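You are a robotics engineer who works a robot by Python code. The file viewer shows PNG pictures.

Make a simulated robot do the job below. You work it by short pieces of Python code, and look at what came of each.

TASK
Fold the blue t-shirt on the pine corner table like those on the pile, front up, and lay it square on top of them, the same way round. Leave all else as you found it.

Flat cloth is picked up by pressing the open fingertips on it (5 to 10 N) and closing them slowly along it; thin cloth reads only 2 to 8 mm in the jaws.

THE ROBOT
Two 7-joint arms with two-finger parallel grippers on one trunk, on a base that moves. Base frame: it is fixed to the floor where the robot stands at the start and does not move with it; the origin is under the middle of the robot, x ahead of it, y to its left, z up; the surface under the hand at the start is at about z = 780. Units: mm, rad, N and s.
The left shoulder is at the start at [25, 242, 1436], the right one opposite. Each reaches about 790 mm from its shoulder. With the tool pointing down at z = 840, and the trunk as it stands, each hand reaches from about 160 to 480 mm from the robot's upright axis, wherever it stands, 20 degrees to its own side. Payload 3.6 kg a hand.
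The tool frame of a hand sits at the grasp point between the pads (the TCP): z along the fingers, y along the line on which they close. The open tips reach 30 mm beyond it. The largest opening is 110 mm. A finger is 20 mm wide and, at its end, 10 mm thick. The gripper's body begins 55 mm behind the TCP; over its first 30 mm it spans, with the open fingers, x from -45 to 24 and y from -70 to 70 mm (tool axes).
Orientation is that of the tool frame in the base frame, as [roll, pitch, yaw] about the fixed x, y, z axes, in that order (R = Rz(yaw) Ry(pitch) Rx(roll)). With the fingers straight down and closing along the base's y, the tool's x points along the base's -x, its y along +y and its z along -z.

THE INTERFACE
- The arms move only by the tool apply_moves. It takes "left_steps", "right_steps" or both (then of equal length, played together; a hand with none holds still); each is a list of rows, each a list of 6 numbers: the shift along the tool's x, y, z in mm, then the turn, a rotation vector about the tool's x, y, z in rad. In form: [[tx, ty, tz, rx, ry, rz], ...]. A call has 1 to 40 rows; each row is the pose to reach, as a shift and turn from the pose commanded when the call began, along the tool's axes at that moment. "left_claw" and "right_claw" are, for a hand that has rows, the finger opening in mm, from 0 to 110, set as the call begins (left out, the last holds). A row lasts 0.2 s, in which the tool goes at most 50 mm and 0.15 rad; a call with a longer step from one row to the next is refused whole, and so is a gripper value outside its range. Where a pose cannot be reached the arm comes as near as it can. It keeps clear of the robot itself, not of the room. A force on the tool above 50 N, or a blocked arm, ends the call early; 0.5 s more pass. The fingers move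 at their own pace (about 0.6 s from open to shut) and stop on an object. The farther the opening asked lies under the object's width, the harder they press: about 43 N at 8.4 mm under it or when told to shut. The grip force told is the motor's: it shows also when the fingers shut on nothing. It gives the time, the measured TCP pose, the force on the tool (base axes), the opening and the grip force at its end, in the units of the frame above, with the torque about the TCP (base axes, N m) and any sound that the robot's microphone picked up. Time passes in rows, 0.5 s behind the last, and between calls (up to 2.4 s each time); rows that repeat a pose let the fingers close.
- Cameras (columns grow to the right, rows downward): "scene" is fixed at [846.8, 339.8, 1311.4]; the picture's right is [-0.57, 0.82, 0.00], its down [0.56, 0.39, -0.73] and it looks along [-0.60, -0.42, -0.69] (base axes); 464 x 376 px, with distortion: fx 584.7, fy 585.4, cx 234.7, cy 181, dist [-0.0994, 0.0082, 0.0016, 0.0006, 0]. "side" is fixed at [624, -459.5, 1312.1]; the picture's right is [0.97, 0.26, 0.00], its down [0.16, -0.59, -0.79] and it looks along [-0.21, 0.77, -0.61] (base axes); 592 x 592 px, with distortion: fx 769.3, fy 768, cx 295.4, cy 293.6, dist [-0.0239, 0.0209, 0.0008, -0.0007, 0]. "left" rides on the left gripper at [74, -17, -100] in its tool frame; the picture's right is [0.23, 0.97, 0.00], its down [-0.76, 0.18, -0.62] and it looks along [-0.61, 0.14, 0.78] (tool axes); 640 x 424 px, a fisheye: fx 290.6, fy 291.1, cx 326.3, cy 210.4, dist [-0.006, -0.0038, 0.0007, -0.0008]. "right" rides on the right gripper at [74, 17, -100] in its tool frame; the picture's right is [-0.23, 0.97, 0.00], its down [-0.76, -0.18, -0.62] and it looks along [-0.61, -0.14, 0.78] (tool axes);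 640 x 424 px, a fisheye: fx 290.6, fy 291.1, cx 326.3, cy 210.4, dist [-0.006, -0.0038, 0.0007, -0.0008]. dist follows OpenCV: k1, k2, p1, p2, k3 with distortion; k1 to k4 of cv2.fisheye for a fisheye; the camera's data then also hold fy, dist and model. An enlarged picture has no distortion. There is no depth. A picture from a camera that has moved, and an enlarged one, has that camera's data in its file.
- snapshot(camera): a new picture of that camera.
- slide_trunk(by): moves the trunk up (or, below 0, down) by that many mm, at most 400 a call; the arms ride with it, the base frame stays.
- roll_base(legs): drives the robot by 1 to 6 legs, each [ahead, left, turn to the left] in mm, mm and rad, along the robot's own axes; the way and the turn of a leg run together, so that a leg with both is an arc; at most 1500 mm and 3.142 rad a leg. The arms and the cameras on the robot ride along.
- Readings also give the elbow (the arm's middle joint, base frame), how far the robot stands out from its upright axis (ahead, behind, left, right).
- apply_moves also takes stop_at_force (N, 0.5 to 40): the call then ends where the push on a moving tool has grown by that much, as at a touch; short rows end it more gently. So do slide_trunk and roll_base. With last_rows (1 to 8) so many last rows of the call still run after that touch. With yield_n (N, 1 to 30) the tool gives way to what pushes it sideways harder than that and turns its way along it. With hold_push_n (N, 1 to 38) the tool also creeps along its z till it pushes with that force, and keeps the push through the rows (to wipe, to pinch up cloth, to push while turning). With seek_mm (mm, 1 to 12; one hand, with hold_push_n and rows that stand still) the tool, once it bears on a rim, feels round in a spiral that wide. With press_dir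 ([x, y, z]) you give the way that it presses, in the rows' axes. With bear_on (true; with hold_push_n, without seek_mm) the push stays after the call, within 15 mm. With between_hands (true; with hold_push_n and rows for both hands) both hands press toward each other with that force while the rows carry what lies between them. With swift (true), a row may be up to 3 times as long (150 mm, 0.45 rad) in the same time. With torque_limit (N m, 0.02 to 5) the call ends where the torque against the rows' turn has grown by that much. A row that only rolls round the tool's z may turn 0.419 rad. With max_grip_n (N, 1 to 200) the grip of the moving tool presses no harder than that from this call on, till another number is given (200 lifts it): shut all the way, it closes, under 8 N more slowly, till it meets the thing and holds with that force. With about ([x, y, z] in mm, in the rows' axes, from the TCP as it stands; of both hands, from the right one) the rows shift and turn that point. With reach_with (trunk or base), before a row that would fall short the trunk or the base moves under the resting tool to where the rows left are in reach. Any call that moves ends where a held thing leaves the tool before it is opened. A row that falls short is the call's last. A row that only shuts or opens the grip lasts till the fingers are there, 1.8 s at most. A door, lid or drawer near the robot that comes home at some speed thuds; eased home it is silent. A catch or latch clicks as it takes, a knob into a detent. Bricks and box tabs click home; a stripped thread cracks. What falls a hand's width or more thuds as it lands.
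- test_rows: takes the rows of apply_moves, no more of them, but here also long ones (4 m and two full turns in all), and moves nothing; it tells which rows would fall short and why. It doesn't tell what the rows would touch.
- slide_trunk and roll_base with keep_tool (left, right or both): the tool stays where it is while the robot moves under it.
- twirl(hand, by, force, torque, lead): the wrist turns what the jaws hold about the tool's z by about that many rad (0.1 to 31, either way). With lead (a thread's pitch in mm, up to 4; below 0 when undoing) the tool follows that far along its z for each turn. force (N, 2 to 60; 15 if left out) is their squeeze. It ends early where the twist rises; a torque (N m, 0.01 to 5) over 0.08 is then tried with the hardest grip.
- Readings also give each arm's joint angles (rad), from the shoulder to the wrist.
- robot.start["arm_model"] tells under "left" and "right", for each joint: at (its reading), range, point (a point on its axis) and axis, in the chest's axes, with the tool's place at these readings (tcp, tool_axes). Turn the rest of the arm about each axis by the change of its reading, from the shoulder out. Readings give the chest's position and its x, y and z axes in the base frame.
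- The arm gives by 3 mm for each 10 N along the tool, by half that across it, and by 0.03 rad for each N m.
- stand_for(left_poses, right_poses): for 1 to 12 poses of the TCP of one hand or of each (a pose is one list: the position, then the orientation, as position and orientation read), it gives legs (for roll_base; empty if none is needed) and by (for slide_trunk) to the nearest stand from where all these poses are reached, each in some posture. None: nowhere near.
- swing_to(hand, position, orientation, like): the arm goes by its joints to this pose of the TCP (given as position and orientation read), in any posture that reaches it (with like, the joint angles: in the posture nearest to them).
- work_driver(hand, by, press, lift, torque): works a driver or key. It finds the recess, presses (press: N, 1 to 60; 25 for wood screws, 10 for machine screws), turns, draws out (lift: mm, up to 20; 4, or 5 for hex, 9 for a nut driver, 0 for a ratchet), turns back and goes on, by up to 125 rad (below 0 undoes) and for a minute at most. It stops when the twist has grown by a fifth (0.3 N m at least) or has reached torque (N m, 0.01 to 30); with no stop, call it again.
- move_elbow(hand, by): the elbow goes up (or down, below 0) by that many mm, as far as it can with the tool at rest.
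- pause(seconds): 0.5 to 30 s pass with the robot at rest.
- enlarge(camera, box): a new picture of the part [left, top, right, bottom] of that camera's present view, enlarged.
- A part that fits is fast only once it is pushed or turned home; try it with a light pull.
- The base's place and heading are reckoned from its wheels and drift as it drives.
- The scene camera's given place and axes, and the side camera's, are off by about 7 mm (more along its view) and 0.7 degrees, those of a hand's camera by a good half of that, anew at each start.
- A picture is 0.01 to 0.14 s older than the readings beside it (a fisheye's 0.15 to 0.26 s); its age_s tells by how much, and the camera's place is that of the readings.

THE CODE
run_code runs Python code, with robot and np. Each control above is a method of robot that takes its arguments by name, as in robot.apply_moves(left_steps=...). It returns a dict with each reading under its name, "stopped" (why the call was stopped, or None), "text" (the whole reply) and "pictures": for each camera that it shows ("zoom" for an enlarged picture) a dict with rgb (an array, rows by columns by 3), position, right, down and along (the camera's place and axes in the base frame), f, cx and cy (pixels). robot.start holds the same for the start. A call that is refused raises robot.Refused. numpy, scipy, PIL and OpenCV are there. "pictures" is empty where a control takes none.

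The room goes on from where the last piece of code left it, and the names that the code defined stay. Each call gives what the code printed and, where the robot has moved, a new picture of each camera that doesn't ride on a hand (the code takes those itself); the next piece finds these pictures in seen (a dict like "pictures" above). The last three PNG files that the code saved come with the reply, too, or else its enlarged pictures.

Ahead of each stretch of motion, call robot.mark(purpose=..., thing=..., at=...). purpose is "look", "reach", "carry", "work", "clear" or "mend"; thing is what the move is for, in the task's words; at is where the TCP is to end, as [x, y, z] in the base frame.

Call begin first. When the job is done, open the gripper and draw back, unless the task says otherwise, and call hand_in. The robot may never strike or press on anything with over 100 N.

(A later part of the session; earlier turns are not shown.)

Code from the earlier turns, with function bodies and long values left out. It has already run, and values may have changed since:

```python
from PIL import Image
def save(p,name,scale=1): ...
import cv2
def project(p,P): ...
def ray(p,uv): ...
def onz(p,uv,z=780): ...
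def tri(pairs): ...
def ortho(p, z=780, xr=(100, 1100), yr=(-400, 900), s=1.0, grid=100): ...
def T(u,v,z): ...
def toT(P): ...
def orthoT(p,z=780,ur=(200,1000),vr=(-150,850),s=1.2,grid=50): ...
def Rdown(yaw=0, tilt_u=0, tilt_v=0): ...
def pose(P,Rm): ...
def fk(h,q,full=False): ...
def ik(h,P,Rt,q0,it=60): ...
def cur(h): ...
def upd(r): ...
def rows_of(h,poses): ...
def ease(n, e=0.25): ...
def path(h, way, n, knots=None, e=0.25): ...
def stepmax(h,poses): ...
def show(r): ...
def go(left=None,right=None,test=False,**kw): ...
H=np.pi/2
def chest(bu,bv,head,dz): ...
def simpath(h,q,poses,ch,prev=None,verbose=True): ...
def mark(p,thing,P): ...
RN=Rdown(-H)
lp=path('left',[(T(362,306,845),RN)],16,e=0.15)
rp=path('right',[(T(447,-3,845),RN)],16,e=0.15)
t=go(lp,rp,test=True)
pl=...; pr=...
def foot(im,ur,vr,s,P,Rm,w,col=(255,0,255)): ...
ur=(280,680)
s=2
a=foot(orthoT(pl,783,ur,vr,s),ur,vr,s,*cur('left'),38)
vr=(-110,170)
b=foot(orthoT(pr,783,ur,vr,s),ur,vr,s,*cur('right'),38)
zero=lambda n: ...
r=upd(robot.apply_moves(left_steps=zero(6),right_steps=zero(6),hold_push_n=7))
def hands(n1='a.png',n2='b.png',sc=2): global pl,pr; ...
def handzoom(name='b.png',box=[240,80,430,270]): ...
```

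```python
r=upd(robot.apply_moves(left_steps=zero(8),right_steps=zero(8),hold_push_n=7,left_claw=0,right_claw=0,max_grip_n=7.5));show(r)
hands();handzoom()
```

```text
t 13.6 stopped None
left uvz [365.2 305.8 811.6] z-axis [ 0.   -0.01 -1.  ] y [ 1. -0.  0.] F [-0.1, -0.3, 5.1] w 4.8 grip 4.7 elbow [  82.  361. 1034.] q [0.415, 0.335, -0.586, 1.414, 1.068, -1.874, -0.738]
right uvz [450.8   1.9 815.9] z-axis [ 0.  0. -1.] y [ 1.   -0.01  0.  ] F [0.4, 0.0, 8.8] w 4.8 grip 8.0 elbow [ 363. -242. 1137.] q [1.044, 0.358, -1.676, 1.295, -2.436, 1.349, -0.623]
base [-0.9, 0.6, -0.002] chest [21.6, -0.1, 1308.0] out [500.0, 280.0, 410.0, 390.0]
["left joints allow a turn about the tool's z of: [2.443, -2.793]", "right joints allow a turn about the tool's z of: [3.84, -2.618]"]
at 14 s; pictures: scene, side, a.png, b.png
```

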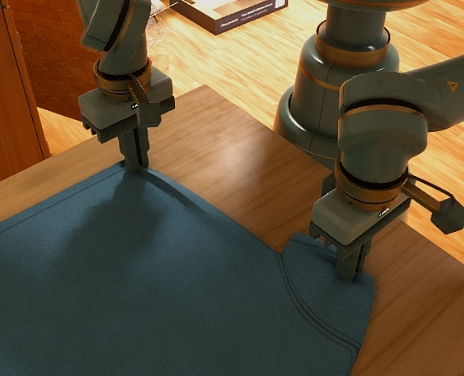

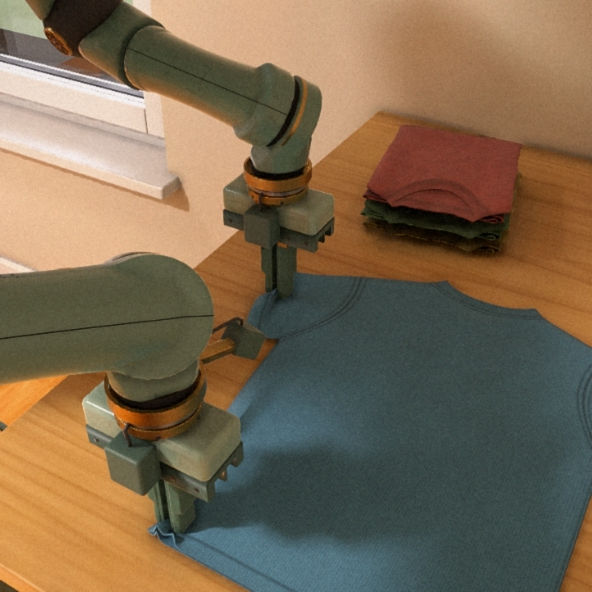

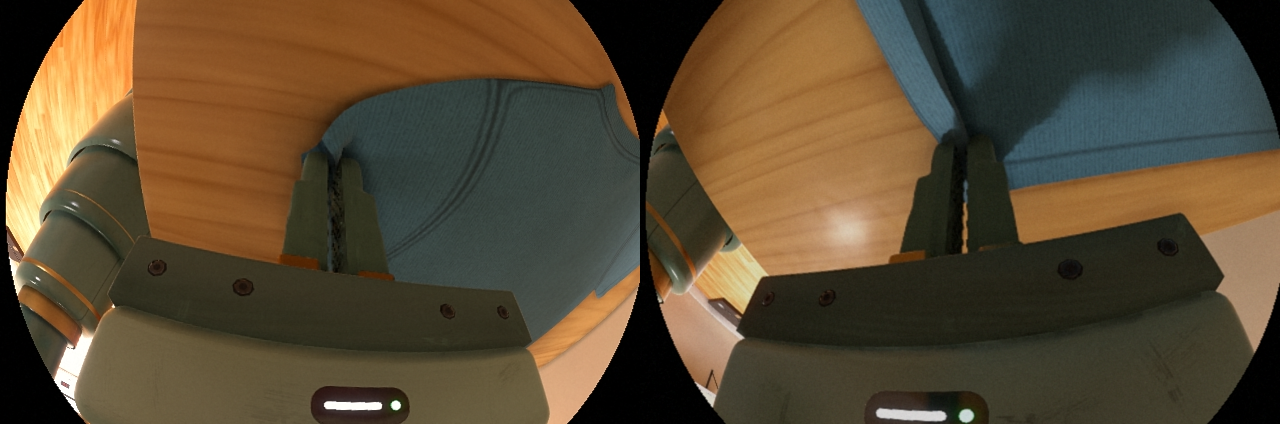

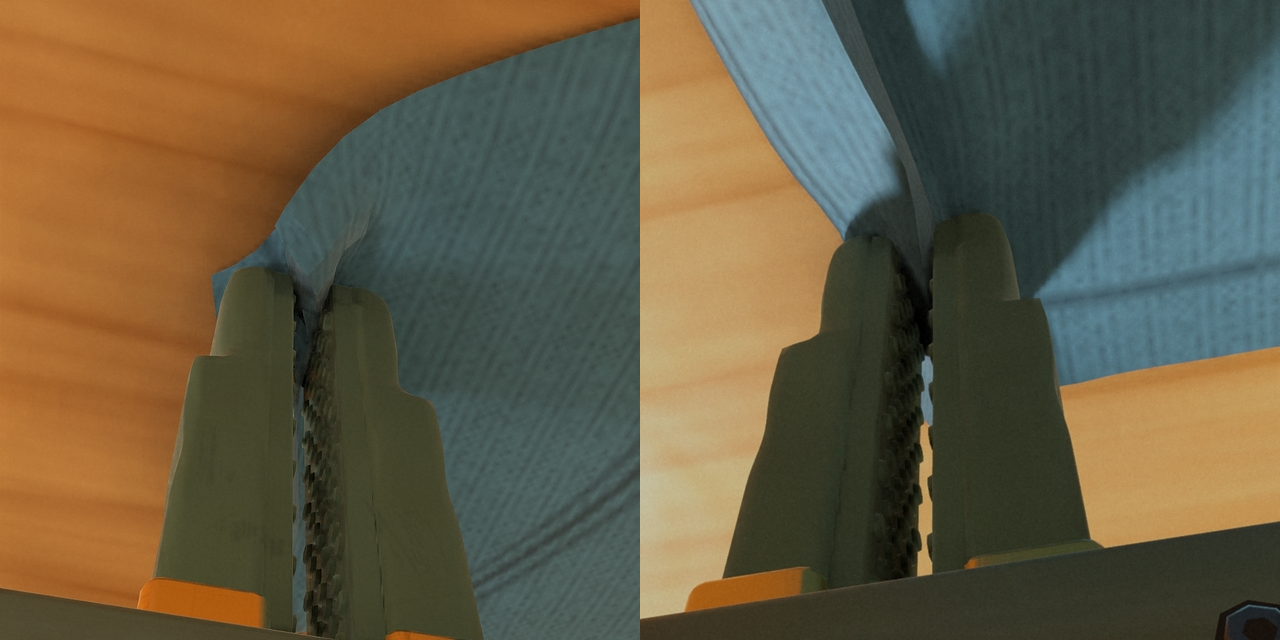

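```python
def zoom(cam,box,name=None,sc=1):
    a=robot.enlarge(camera=cam,box=box)['pictures']['zoom']
    if name: save(a,name,sc)
    return a
a=zoom('side',[125,480,225,580],'a.png',1.5)
b=zoom('side',[230,255,330,355],'b.png',1.5)
```

```text
at 14 s; pictures: a.png, b.png
```

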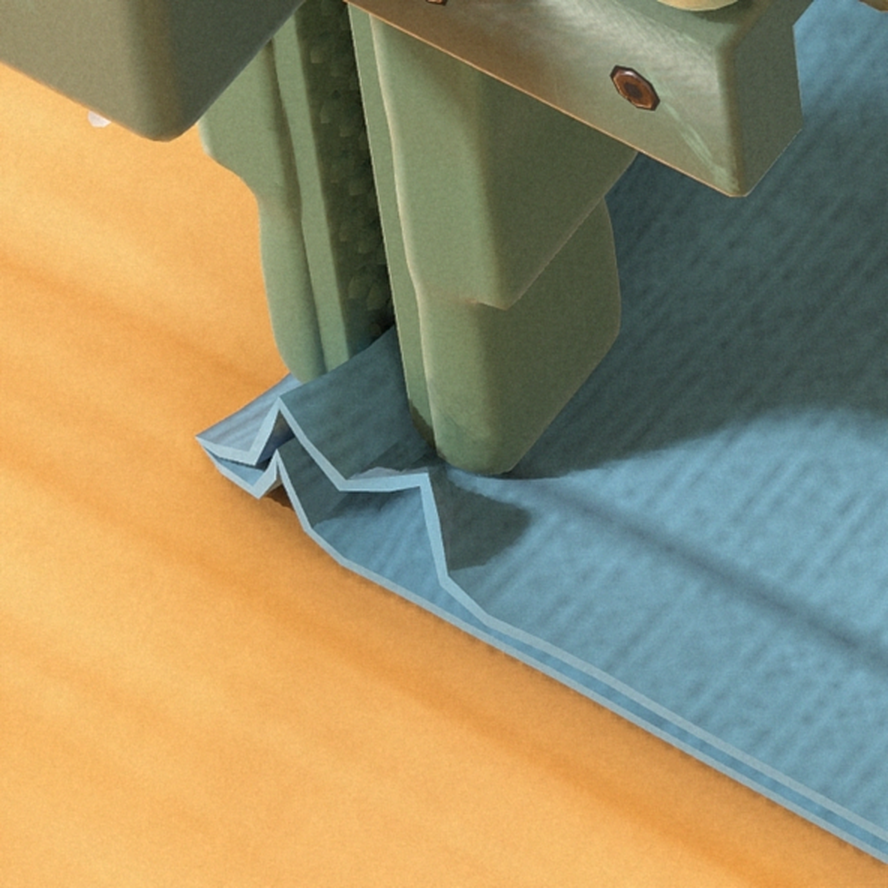

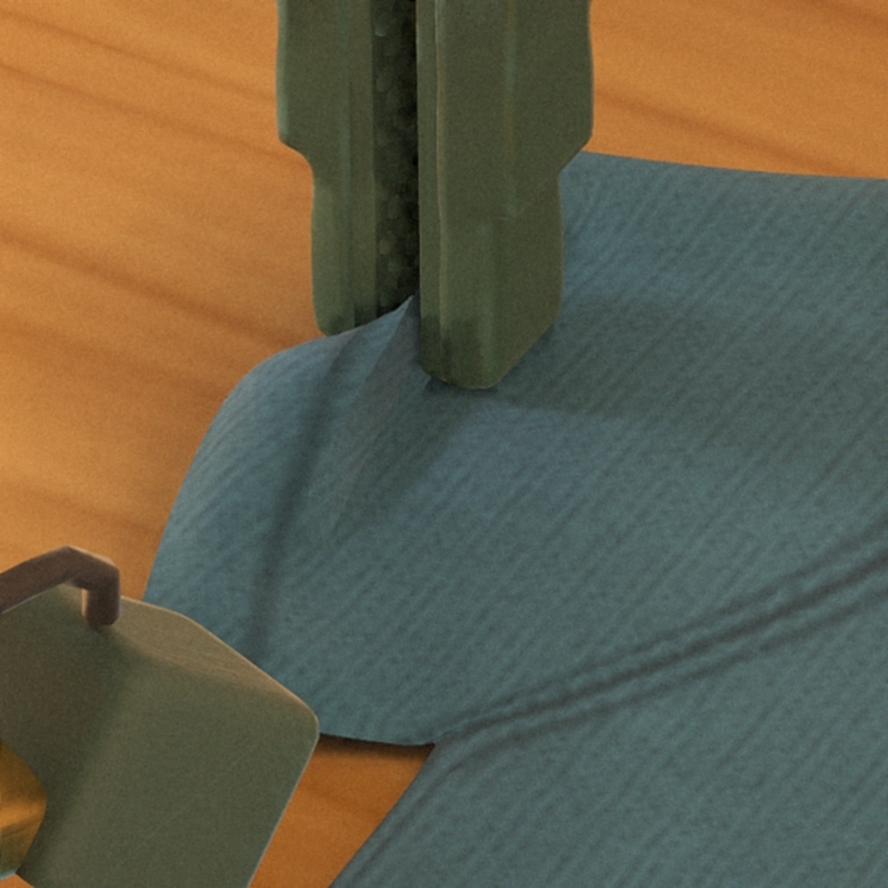

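```python
lp=path('left',[(T(345,306,830),RN),(T(185,306,850),RN)],13)
rp=path('right',[(T(431,2,830),RN),(T(271,2,836),RN)],13)
t=go(lp,rp,test=True)
if 'every row' in t['text']:
    mark('work','blue t-shirt: draw it nearer and fold the near side in',T(185,306,850))
    r=go(lp,rp,left_claw=0,right_claw=0,max_grip_n=20)
    hands()
```

```text
every row is in reach
t 16.6 stopped None
left uvz [184.2 306.2 848.1] z-axis [-0.  0. -1.] y [ 1.   -0.01 -0.  ] F [0.1, -0.3, 0.2] w 3.6 grip 22.1 elbow [ -82.  417. 1053.] q [-0.113, 0.67, -0.483, 2.131, 1.124, -1.97, -0.485]
right uvz [270.6   1.1 833.9] z-axis [-0.  0. -1.] y [ 1. -0. -0.] F [0.5, 0.2, 0.1] w 3.6 grip 21.7 elbow [ 359. -253. 1132.] q [1.044, 0.384, -1.941, 1.888, -2.744, 1.491, -0.021]
base [-0.9, 0.6, -0.002] chest [22.2, 0.2, 1307.7] out [360.0, 280.0, 500.0, 400.0]
["left joints allow a turn about the tool's z of: [2.793, -2.618]", "right joints allow a turn about the tool's z of: [3.142, -3.665]"]
at 17 s; pictures: scene, side, a.png
```

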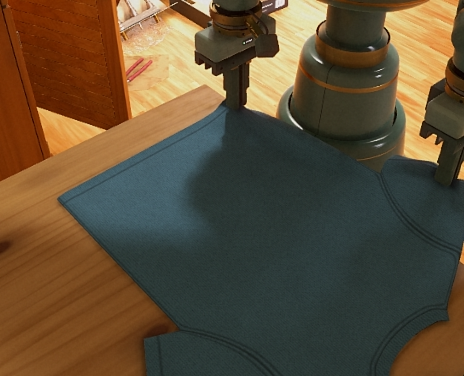

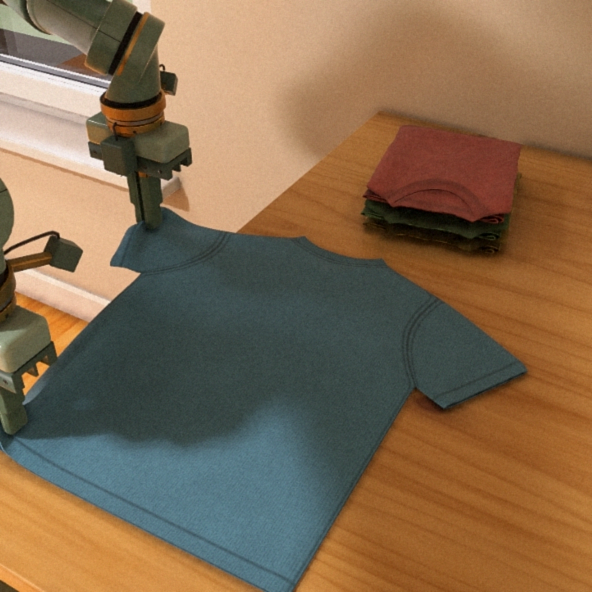

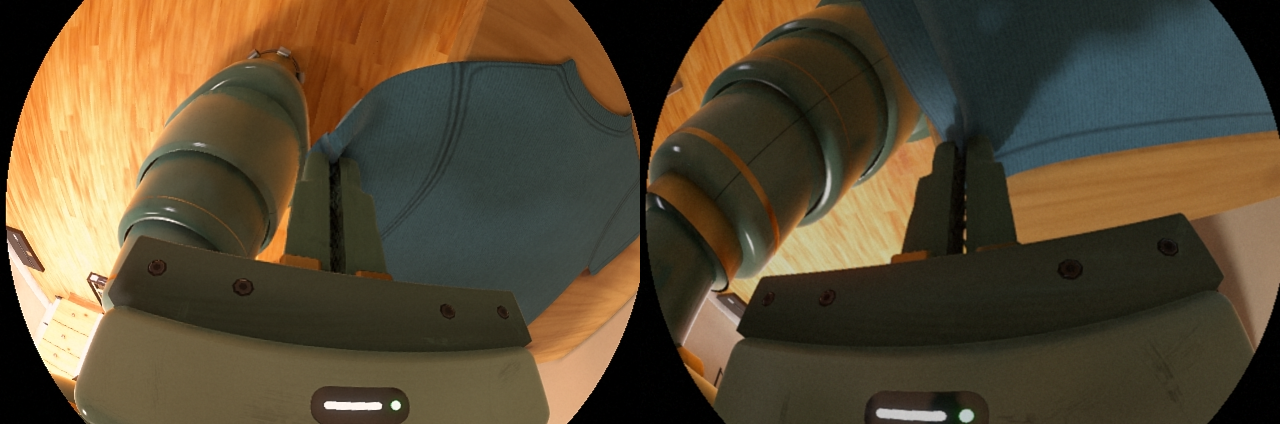

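```python
def tops(name='a.png',z=783,ur=(200,700),vr=(-100,480),s=1.6,cams=('side','scene')):
    ims=[orthoT(robot.snapshot(camera=c)['pictures'][c],z,ur,vr,s) for c in cams]
    Image.fromarray(np.hstack(ims)).save(name)
tops()
```

```text
at 18 s; pictures: a.png
```

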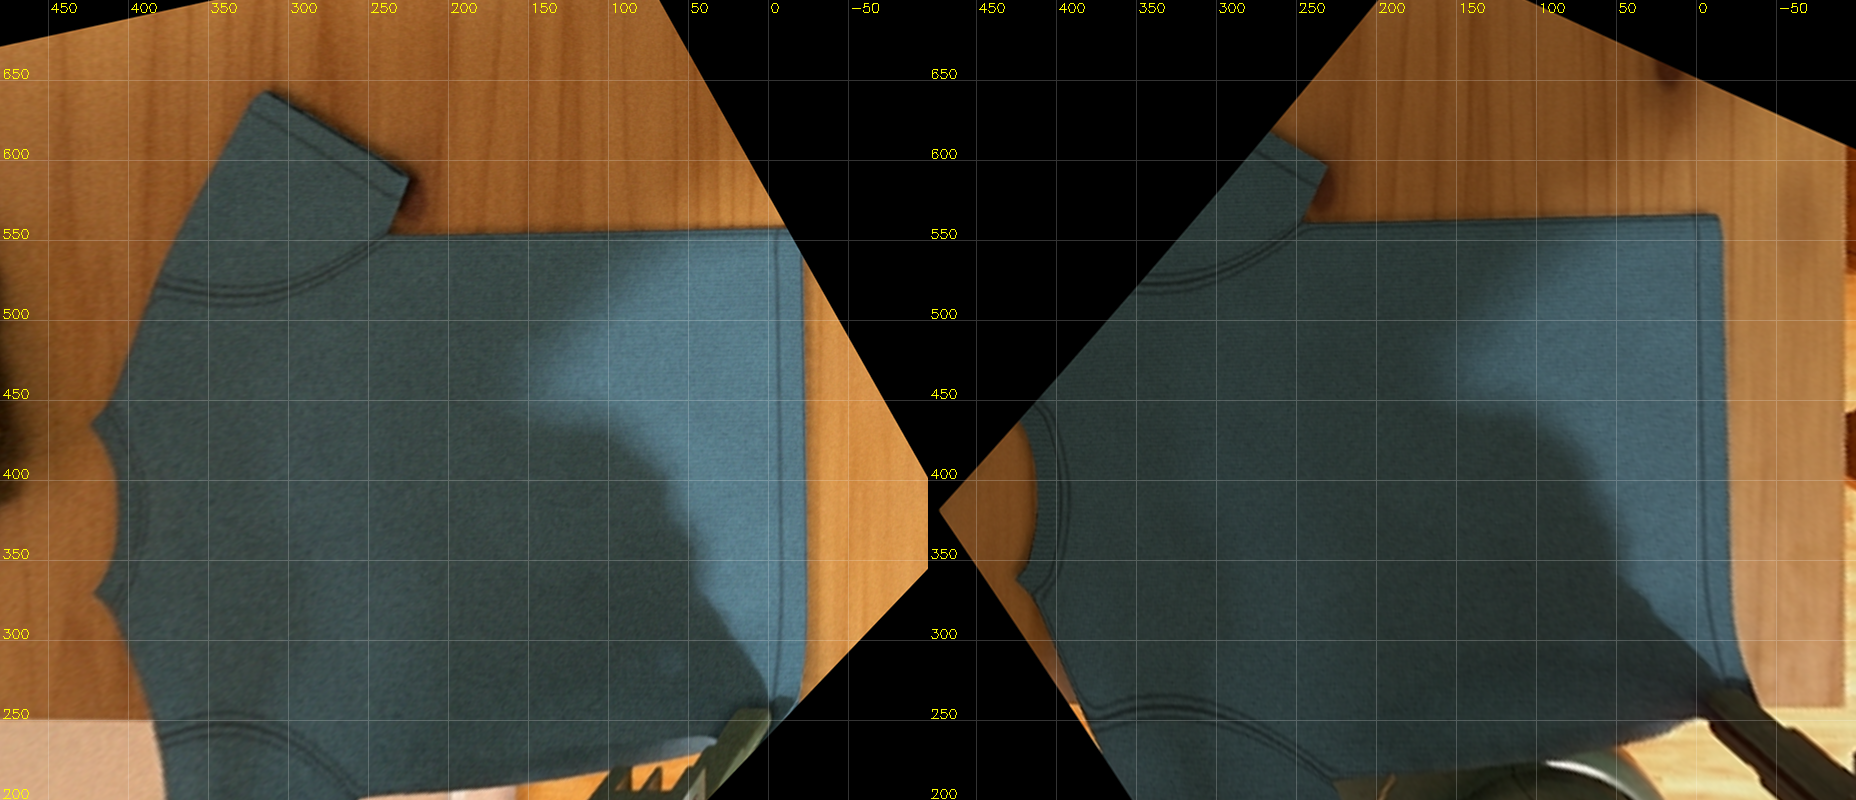

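```python
def tip(u,v,z,Rm): return (T(u,v,z)-30*Rm[:,2],Rm)
kn=[0,0.25,0.5,0.78,1]
lw=[tip(226,307,864,RN),tip(301,308,884,Rdown(-H,-0.07)),tip(371,309,846,Rdown(-H,-0.15)),tip(408,309,795,Rdown(-H,-0.2))]
rw=[tip(287,2,817,Rdown(-H,-0.1)),tip(311,2,822,Rdown(-H,-0.28)),tip(329,2,812,Rdown(-H,-0.47)),tip(339,2,799,Rdown(-H,-0.6))]
lp=path('left',lw,18,kn);rp=path('right',rw,18,kn)
t=go(lp,rp,test=True)
if 'every row' in t['text']:
    mark('work','blue t-shirt: fold the near side in',lp[-1][0])
    r=go(lp,rp)
    hands('b.png');tops(z=786)
```

```text
every row is in reach
t 22.2 stopped None
left uvz [414.4 310.2 824. ] z-axis [-0.2   0.   -0.98] y [ 0.98  0.   -0.2 ] F [0.0, -0.2, 0.6] w 3.6 grip 21.5 elbow [ 171.  336. 1076.] q [0.717, 0.188, -0.661, 0.946, 1.206, -1.998, -0.764]
right uvz [355.9   2.3 823.8] z-axis [-0.56 -0.   -0.83] y [ 0.83  0.   -0.56] F [-0.2, -0.1, 0.8] w 3.6 grip 21.4 elbow [ 361. -223. 1134.] q [1.049, 0.295, -1.744, 1.141, -1.866, 1.559, -1.002]
base [-0.9, 0.6, -0.002] chest [22.6, -0.2, 1308.4] out [580.0, 280.0, 360.0, 380.0]
["left joints allow a turn about the tool's z of: [2.269, -4.189]", "right joints allow a turn about the tool's z of: [4.363, -1.92]"]
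at 22 s; pictures: scene, side, b.png, a.png
```

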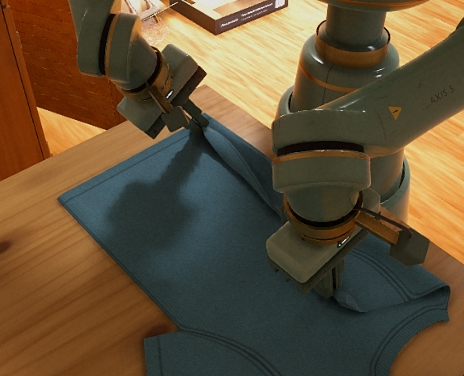

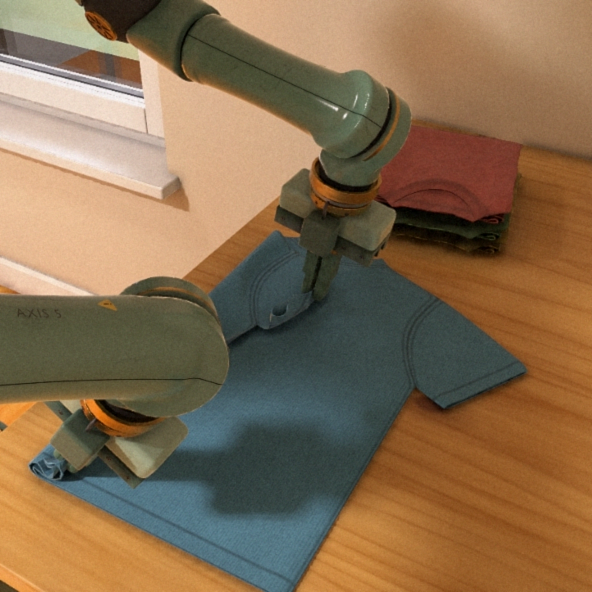

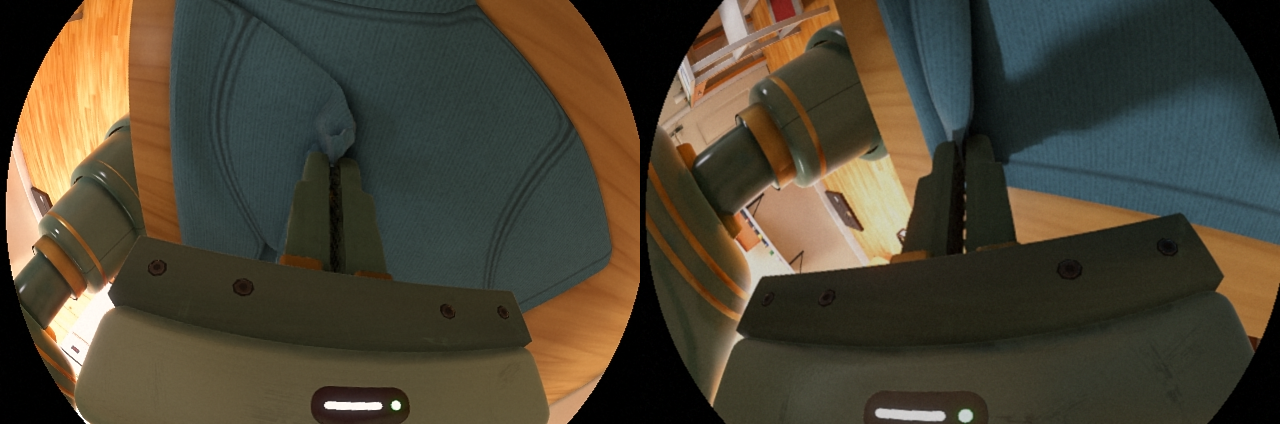

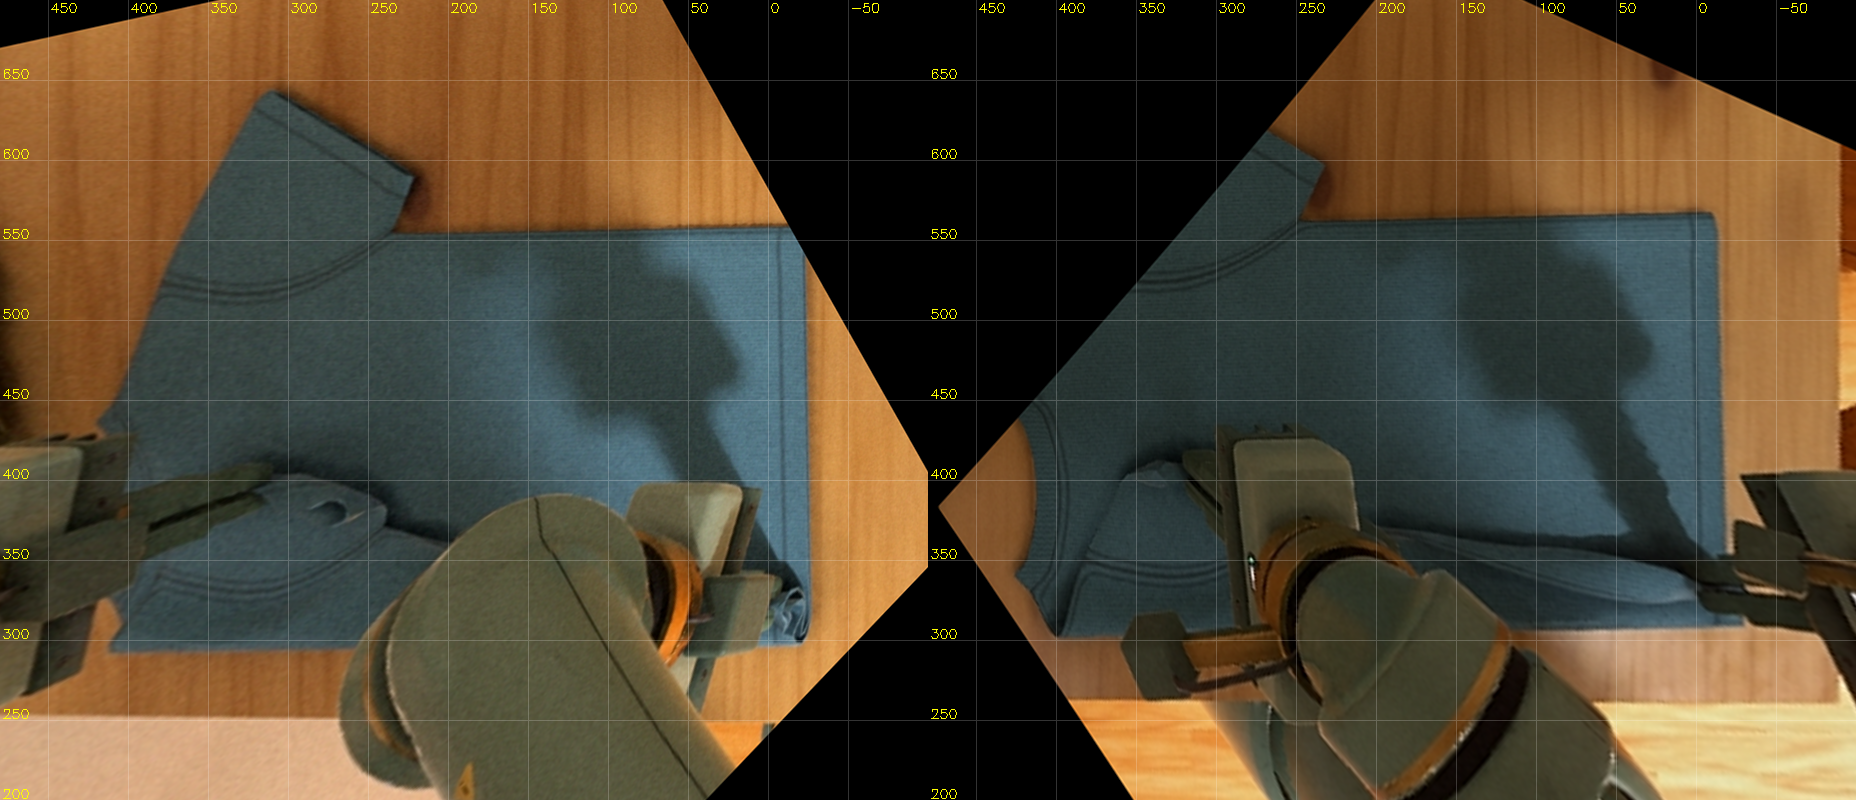

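```python
RL=Rdown(-H,-0.2);RR=Rdown(-H,-0.6)
r=go(right=path('right',[tip(348,2,800,RR)],2))
mark('clear','blue t-shirt, near side',T(470,309,880))
lw=[tip(410,309,796,RL),tip(440,309,800,RL),tip(470,309,850,Rdown(-H,-0.1))]
rw=[tip(350,2,802,RR),tip(380,2,806,RR),tip(415,2,855,Rdown(-H,-0.35))]
kn=[0,0.22,0.6,1]
lp=path('left',lw,10,kn);rp=path('right',rw,10,kn)
t=go(lp,rp,test=True)
r=go(lp,rp,left_claw=28,right_claw=28)
hands('b.png');tops(z=786)
```

```text
t 23.0 stopped None
left uvz [414.2 309.9 823.6] z-axis [-0.2   0.   -0.98] y [ 0.98  0.   -0.2 ] F [0.0, 0.1, 0.5] w 3.6 grip 21.9 elbow [ 171.  336. 1076.] q [0.716, 0.188, -0.661, 0.946, 1.206, -1.997, -0.764]
right uvz [364.7   2.  824.3] z-axis [-0.57 -0.   -0.82] y [ 0.82  0.   -0.57] F [-0.1, 0.1, 0.9] w 3.6 grip 21.1 elbow [ 362. -216. 1135.] q [1.056, 0.276, -1.745, 1.084, -1.847, 1.583, -1.056]
base [-0.9, 0.6, -0.002] chest [22.6, 0.0, 1308.4] out [580.0, 280.0, 360.0, 370.0]
["right joints allow a turn about the tool's z of: [4.189, -1.92]"]
every row is in reach
t 26.1 stopped None
left uvz [472.9 309.2 880.3] z-axis [-0.1  0.  -1. ] y [ 1.   0.  -0.1] F [0.0, 0.1, 0.0] w 27.6 grip 0.1 elbow [ 205.  331. 1106.] q [0.853, 0.145, -0.635, 0.892, 1.203, -2.0, -0.782]
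right uvz [425.2   2.  883.3] z-axis [-0.35  0.   -0.94] y [ 0.94 -0.   -0.35] F [0.4, -0.2, 0.5] w 27.6 grip 0.0 elbow [ 387. -241. 1183.] q [1.223, 0.372, -1.751, 1.299, -1.969, 1.534, -0.862]
base [-0.9, 0.6, -0.002] chest [22.6, -0.1, 1308.4] out [610.0, 280.0, 340.0, 400.0]
["left joints allow a turn about the tool's z of: [2.269, -4.363]", "right joints allow a turn about the tool's z of: [4.189, -2.094]"]
at 26 s; pictures: scene, side, b.png, a.png
```

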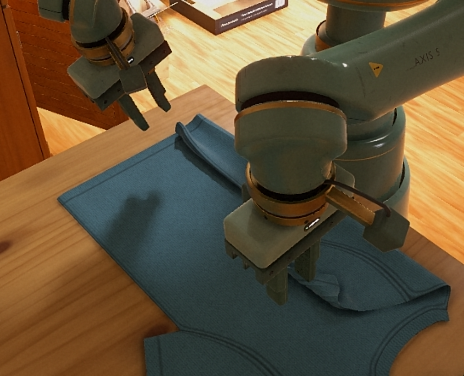

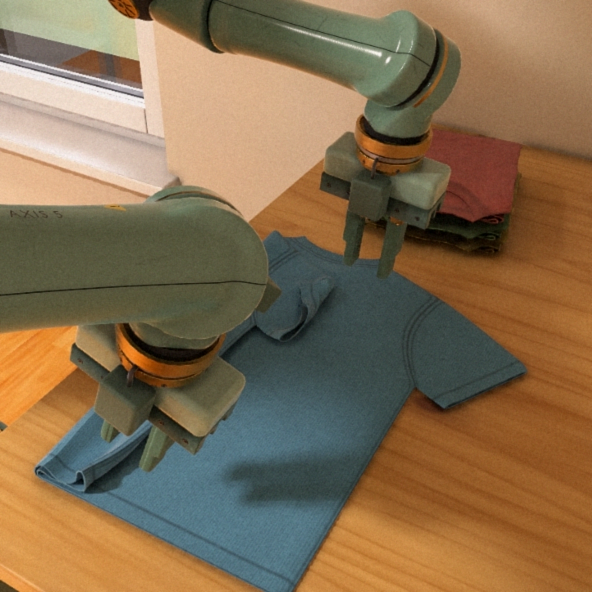

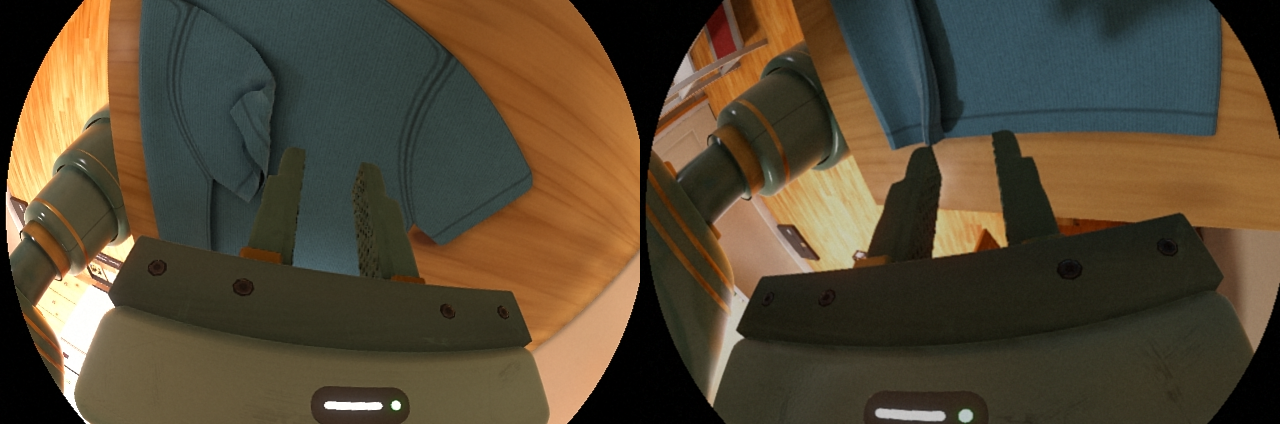

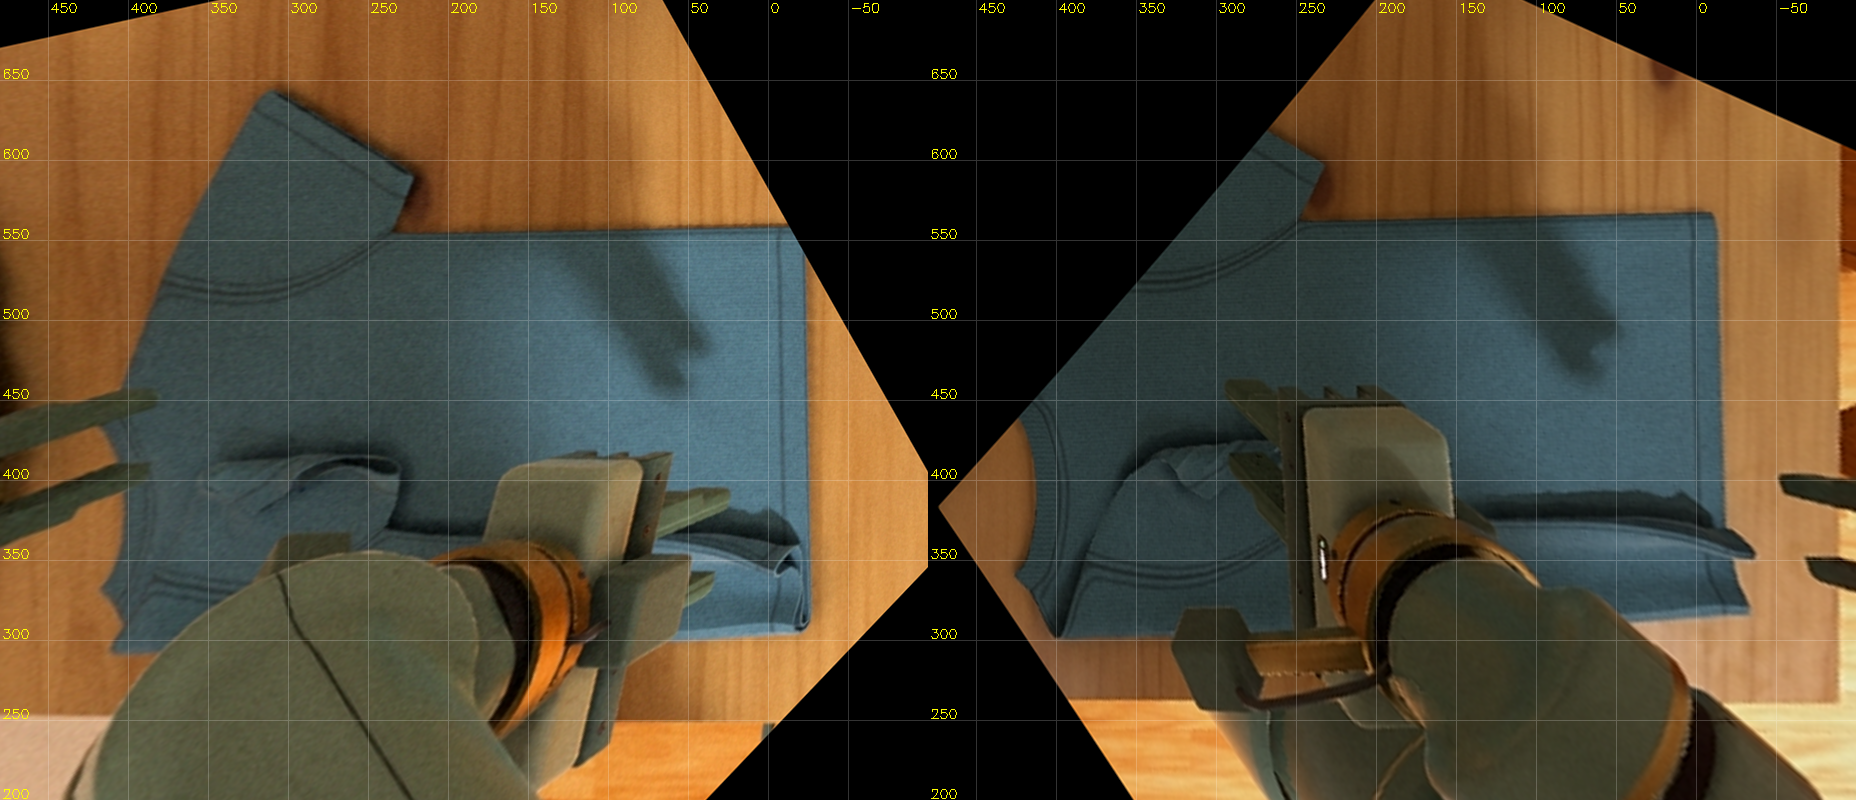

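```python
a=zoom('side',[25,410,135,520]);b=zoom('side',[245,250,355,360])
Image.fromarray(np.hstack([a['rgb'],b['rgb']])).save('a.png')
c=zoom('scene',[160,100,270,200]);d=zoom('scene',[270,230,380,330])
Image.fromarray(np.hstack([c['rgb'],d['rgb']])).resize((1392,570)).save('b.png')
e=zoom('left',[180,40,340,220]);f=zoom('right',[190,20,350,180])
Image.fromarray(np.hstack([e['rgb'],f['rgb']])).save('c.png')
```

```text
at 26 s; pictures: a.png, b.png, c.png
```

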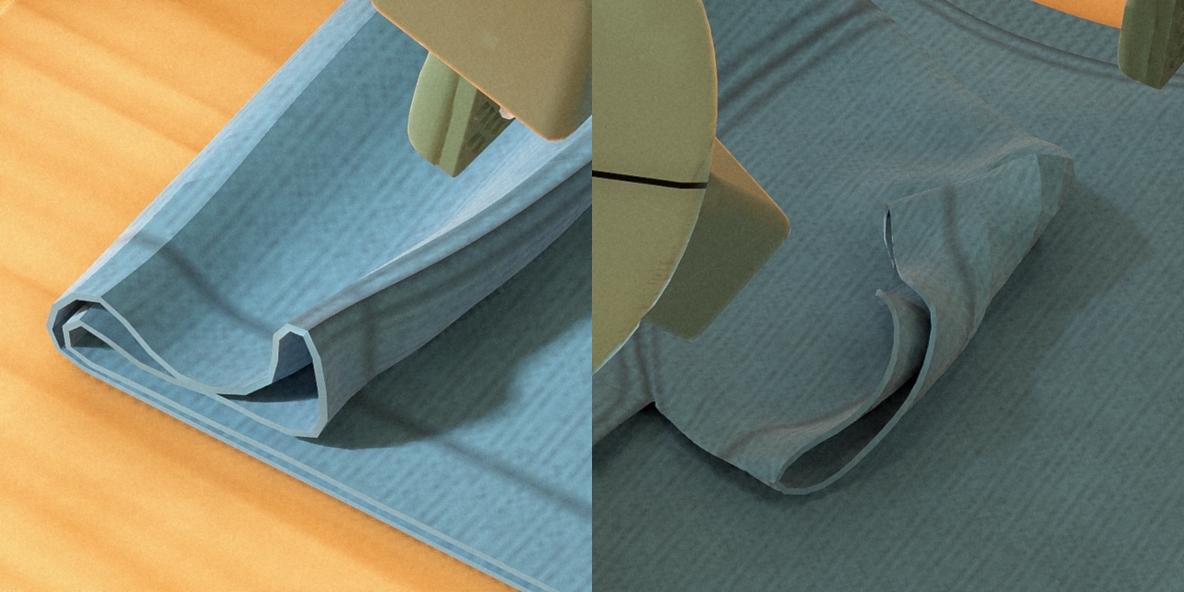

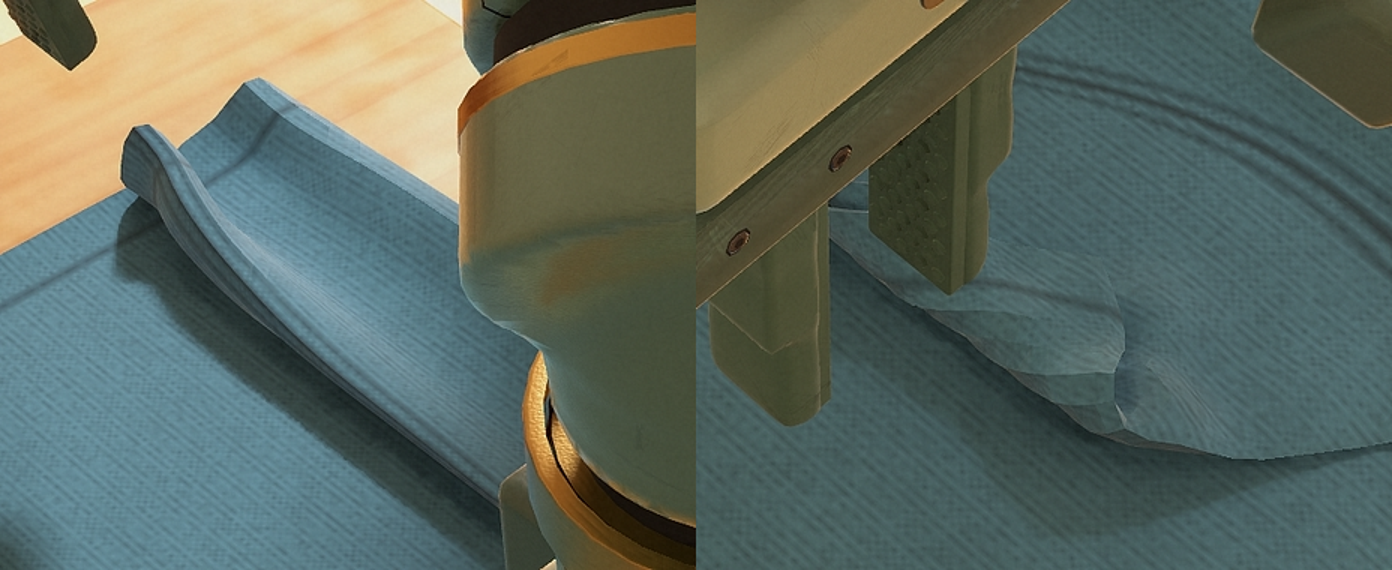

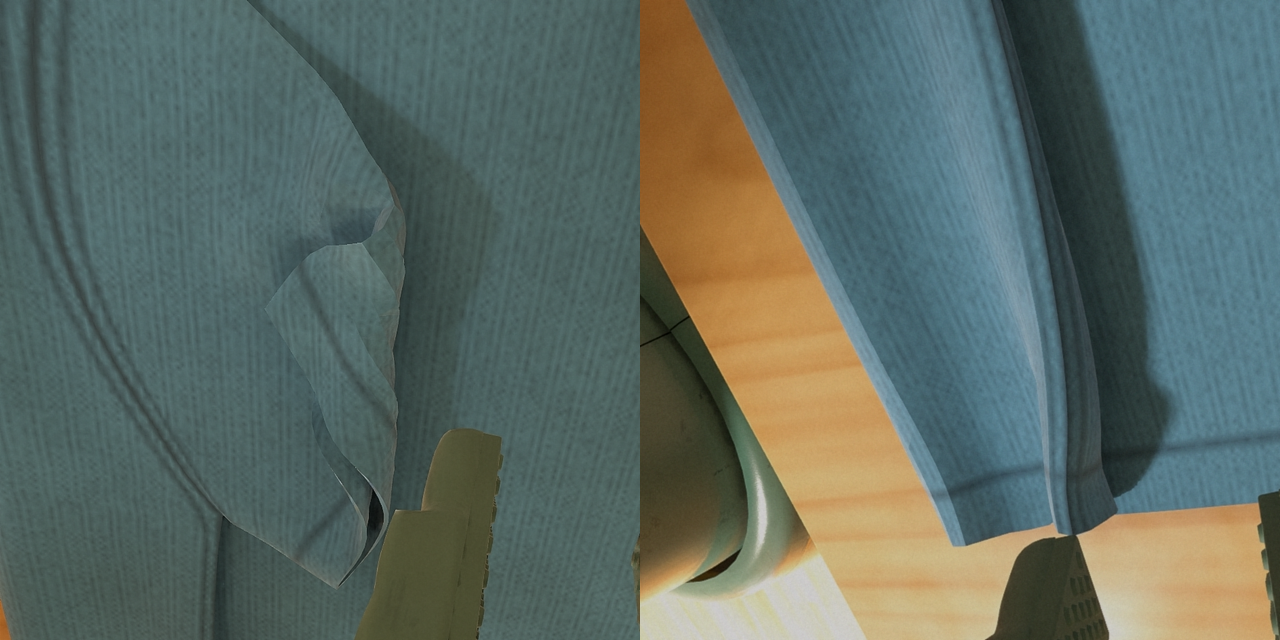

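```python
X,er=tri([(b,(886-592,207)),(e,(266,313)),(d,((1075-696)/1.5,243/1.5))]);print('tail tip',np.round(toT(X),1),np.round(er,1))
X,er=tri([(b,(886-592,207)),(e,(266,313))]);print('tail tip',np.round(toT(X),1),np.round(er,1))
X,er=tri([(b,(777-592,482)),(e,(338,586))]);print('cuff lo',np.round(toT(X),1),np.round(er,1))
X,er=tri([(b,(655-592,403)),(e,(222,515))]);print('armpit',np.round(toT(X),1),np.round(er,1))
X,er=tri([(a,(292,324)),(c,(140/1.5,125/1.5)),(f,(1065-640,535))]);print('hem ridge',np.round(toT(X),1),np.round(er,1))
X,er=tri([(a,(318,436)),(c,(122/1.5,180/1.5)),(f,(1116-640,512))]);print('hem ridge foot',np.round(toT(X),1),np.round(er,1))
X,er=tri([(a,(75,298)),(c,(248/1.5,79/1.5)),(f,(958-640,546))]);print('hem loop top',np.round(toT(X),1),np.round(er,1))
Image.fromarray(np.hstack([orthoT(pl,792,(270,520),(180,440),2.5),orthoT(pr,792,(270,520),(-60,200),2.5)])).save('a.png')
```

```text
tail tip [392.7 304.1 796.9] [4.7 2.1 2.7]
tail tip [392.  303.8 798.3] [3.4 3.4]
cuff lo [412.2 224.5 792. ] [3.2 3.2]
armpit [376.4 236.8 788. ] [2.9 2.9]
hem ridge [360.6 -14.1 804.9] [4.8 5.4 3.6]
hem ridge foot [365.1 -18.3 786. ] [4.3 4.8 4. ]
hem loop top [319.9 -21.3 795.6] [4.7 6.5 4.9]
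at 26 s; pictures: a.png
```

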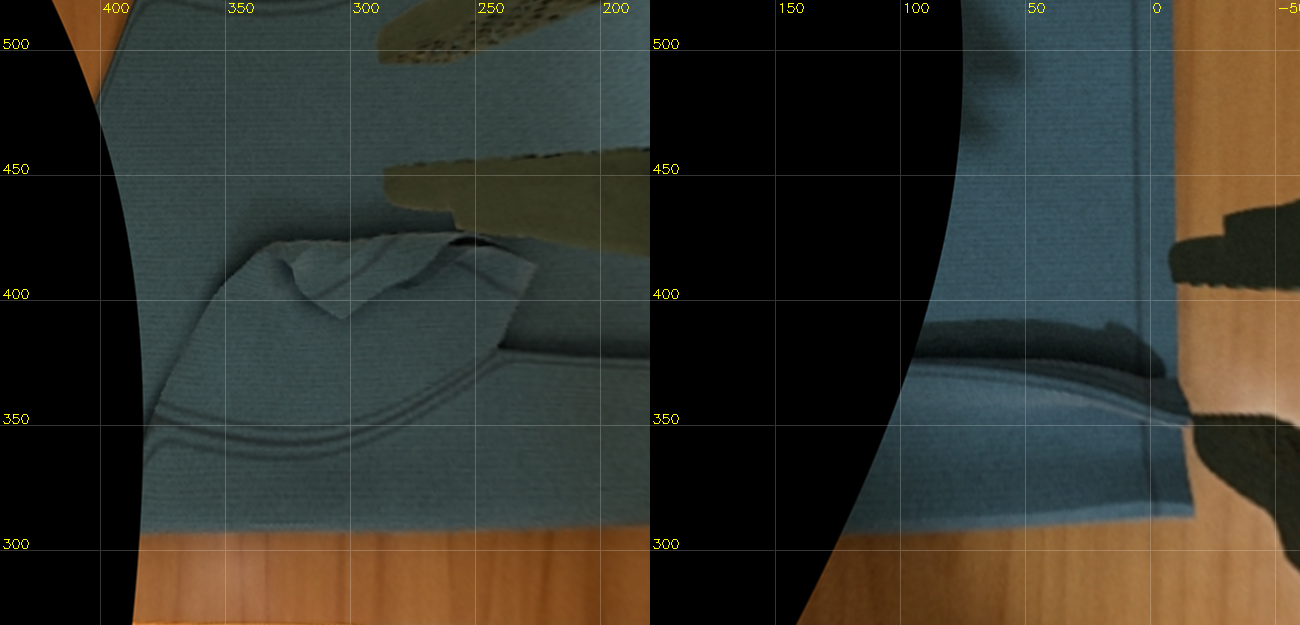

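```python
mark('mend','blue t-shirt: smooth the turned-back sleeve tip and hem edge',T(470,302,818))
kn=[0,0.65,1]
lp=path('left',[(T(378,302,850),RN),(T(371,302,818.5),RN)],7,kn);rp=path('right',[(T(340,4,858),RN),(T(337,4,822.5),RN)],7,kn)
t=go(lp+[(T(470,302,817),RN)],rp+[(T(400,4,821),RN)],test=True)
if 'every row' in t['text']:
    n=10
    lp+=[(T(371+(470-371)*s,302,818.5-2*s),RN) for s in np.arange(1,n+1)/n]
    rp+=[(T(337+(400-337)*s,4,822.5-2*s),RN) for s in np.arange(1,n+1)/n]
    lp+=[(T(476,302,830),RN),(T(478,302,852),RN),(T(478,302,865),RN)]
    rp+=[(T(408,4,834),RN),(T(420,4,856),RN),(T(428,4,868),RN)]
    r=go(lp,rp,left_claw=2,right_claw=2)
    hands('b.png')
    a=zoom('side',[25,410,135,520]);b=zoom('side',[245,250,375,380])
    Image.fromarray(np.hstack([a['rgb'],b['rgb']])).save('a.png')
```

```text
every row is in reach
t 30.7 stopped None
left uvz [478.1 302.1 864.5] z-axis [ 0. -0. -1.] y [ 1. -0.  0.] F [-0.1, 0.0, 0.0] w 0.0 grip 0.1 elbow [ 191.  330. 1092.] q [0.794, 0.157, -0.635, 0.955, 1.101, -1.85, -0.838]
right uvz [427.7   4.  868.2] z-axis [ 0.01 -0.   -1.  ] y [ 1.   -0.    0.01] F [0.3, -0.2, 0.2] w 0.0 grip 0.0 elbow [ 387. -253. 1186.] q [1.237, 0.412, -1.85, 1.557, -2.354, 1.361, -0.422]
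base [-0.9, 0.6, -0.002] chest [22.6, -0.1, 1308.4] out [600.0, 280.0, 350.0, 410.0]
["left joints allow a turn about the tool's z of: [2.094, -4.363]", "right joints allow a turn about the tool's z of: [3.84, -2.793]"]
at 31 s; pictures: scene, side, b.png, a.png
```

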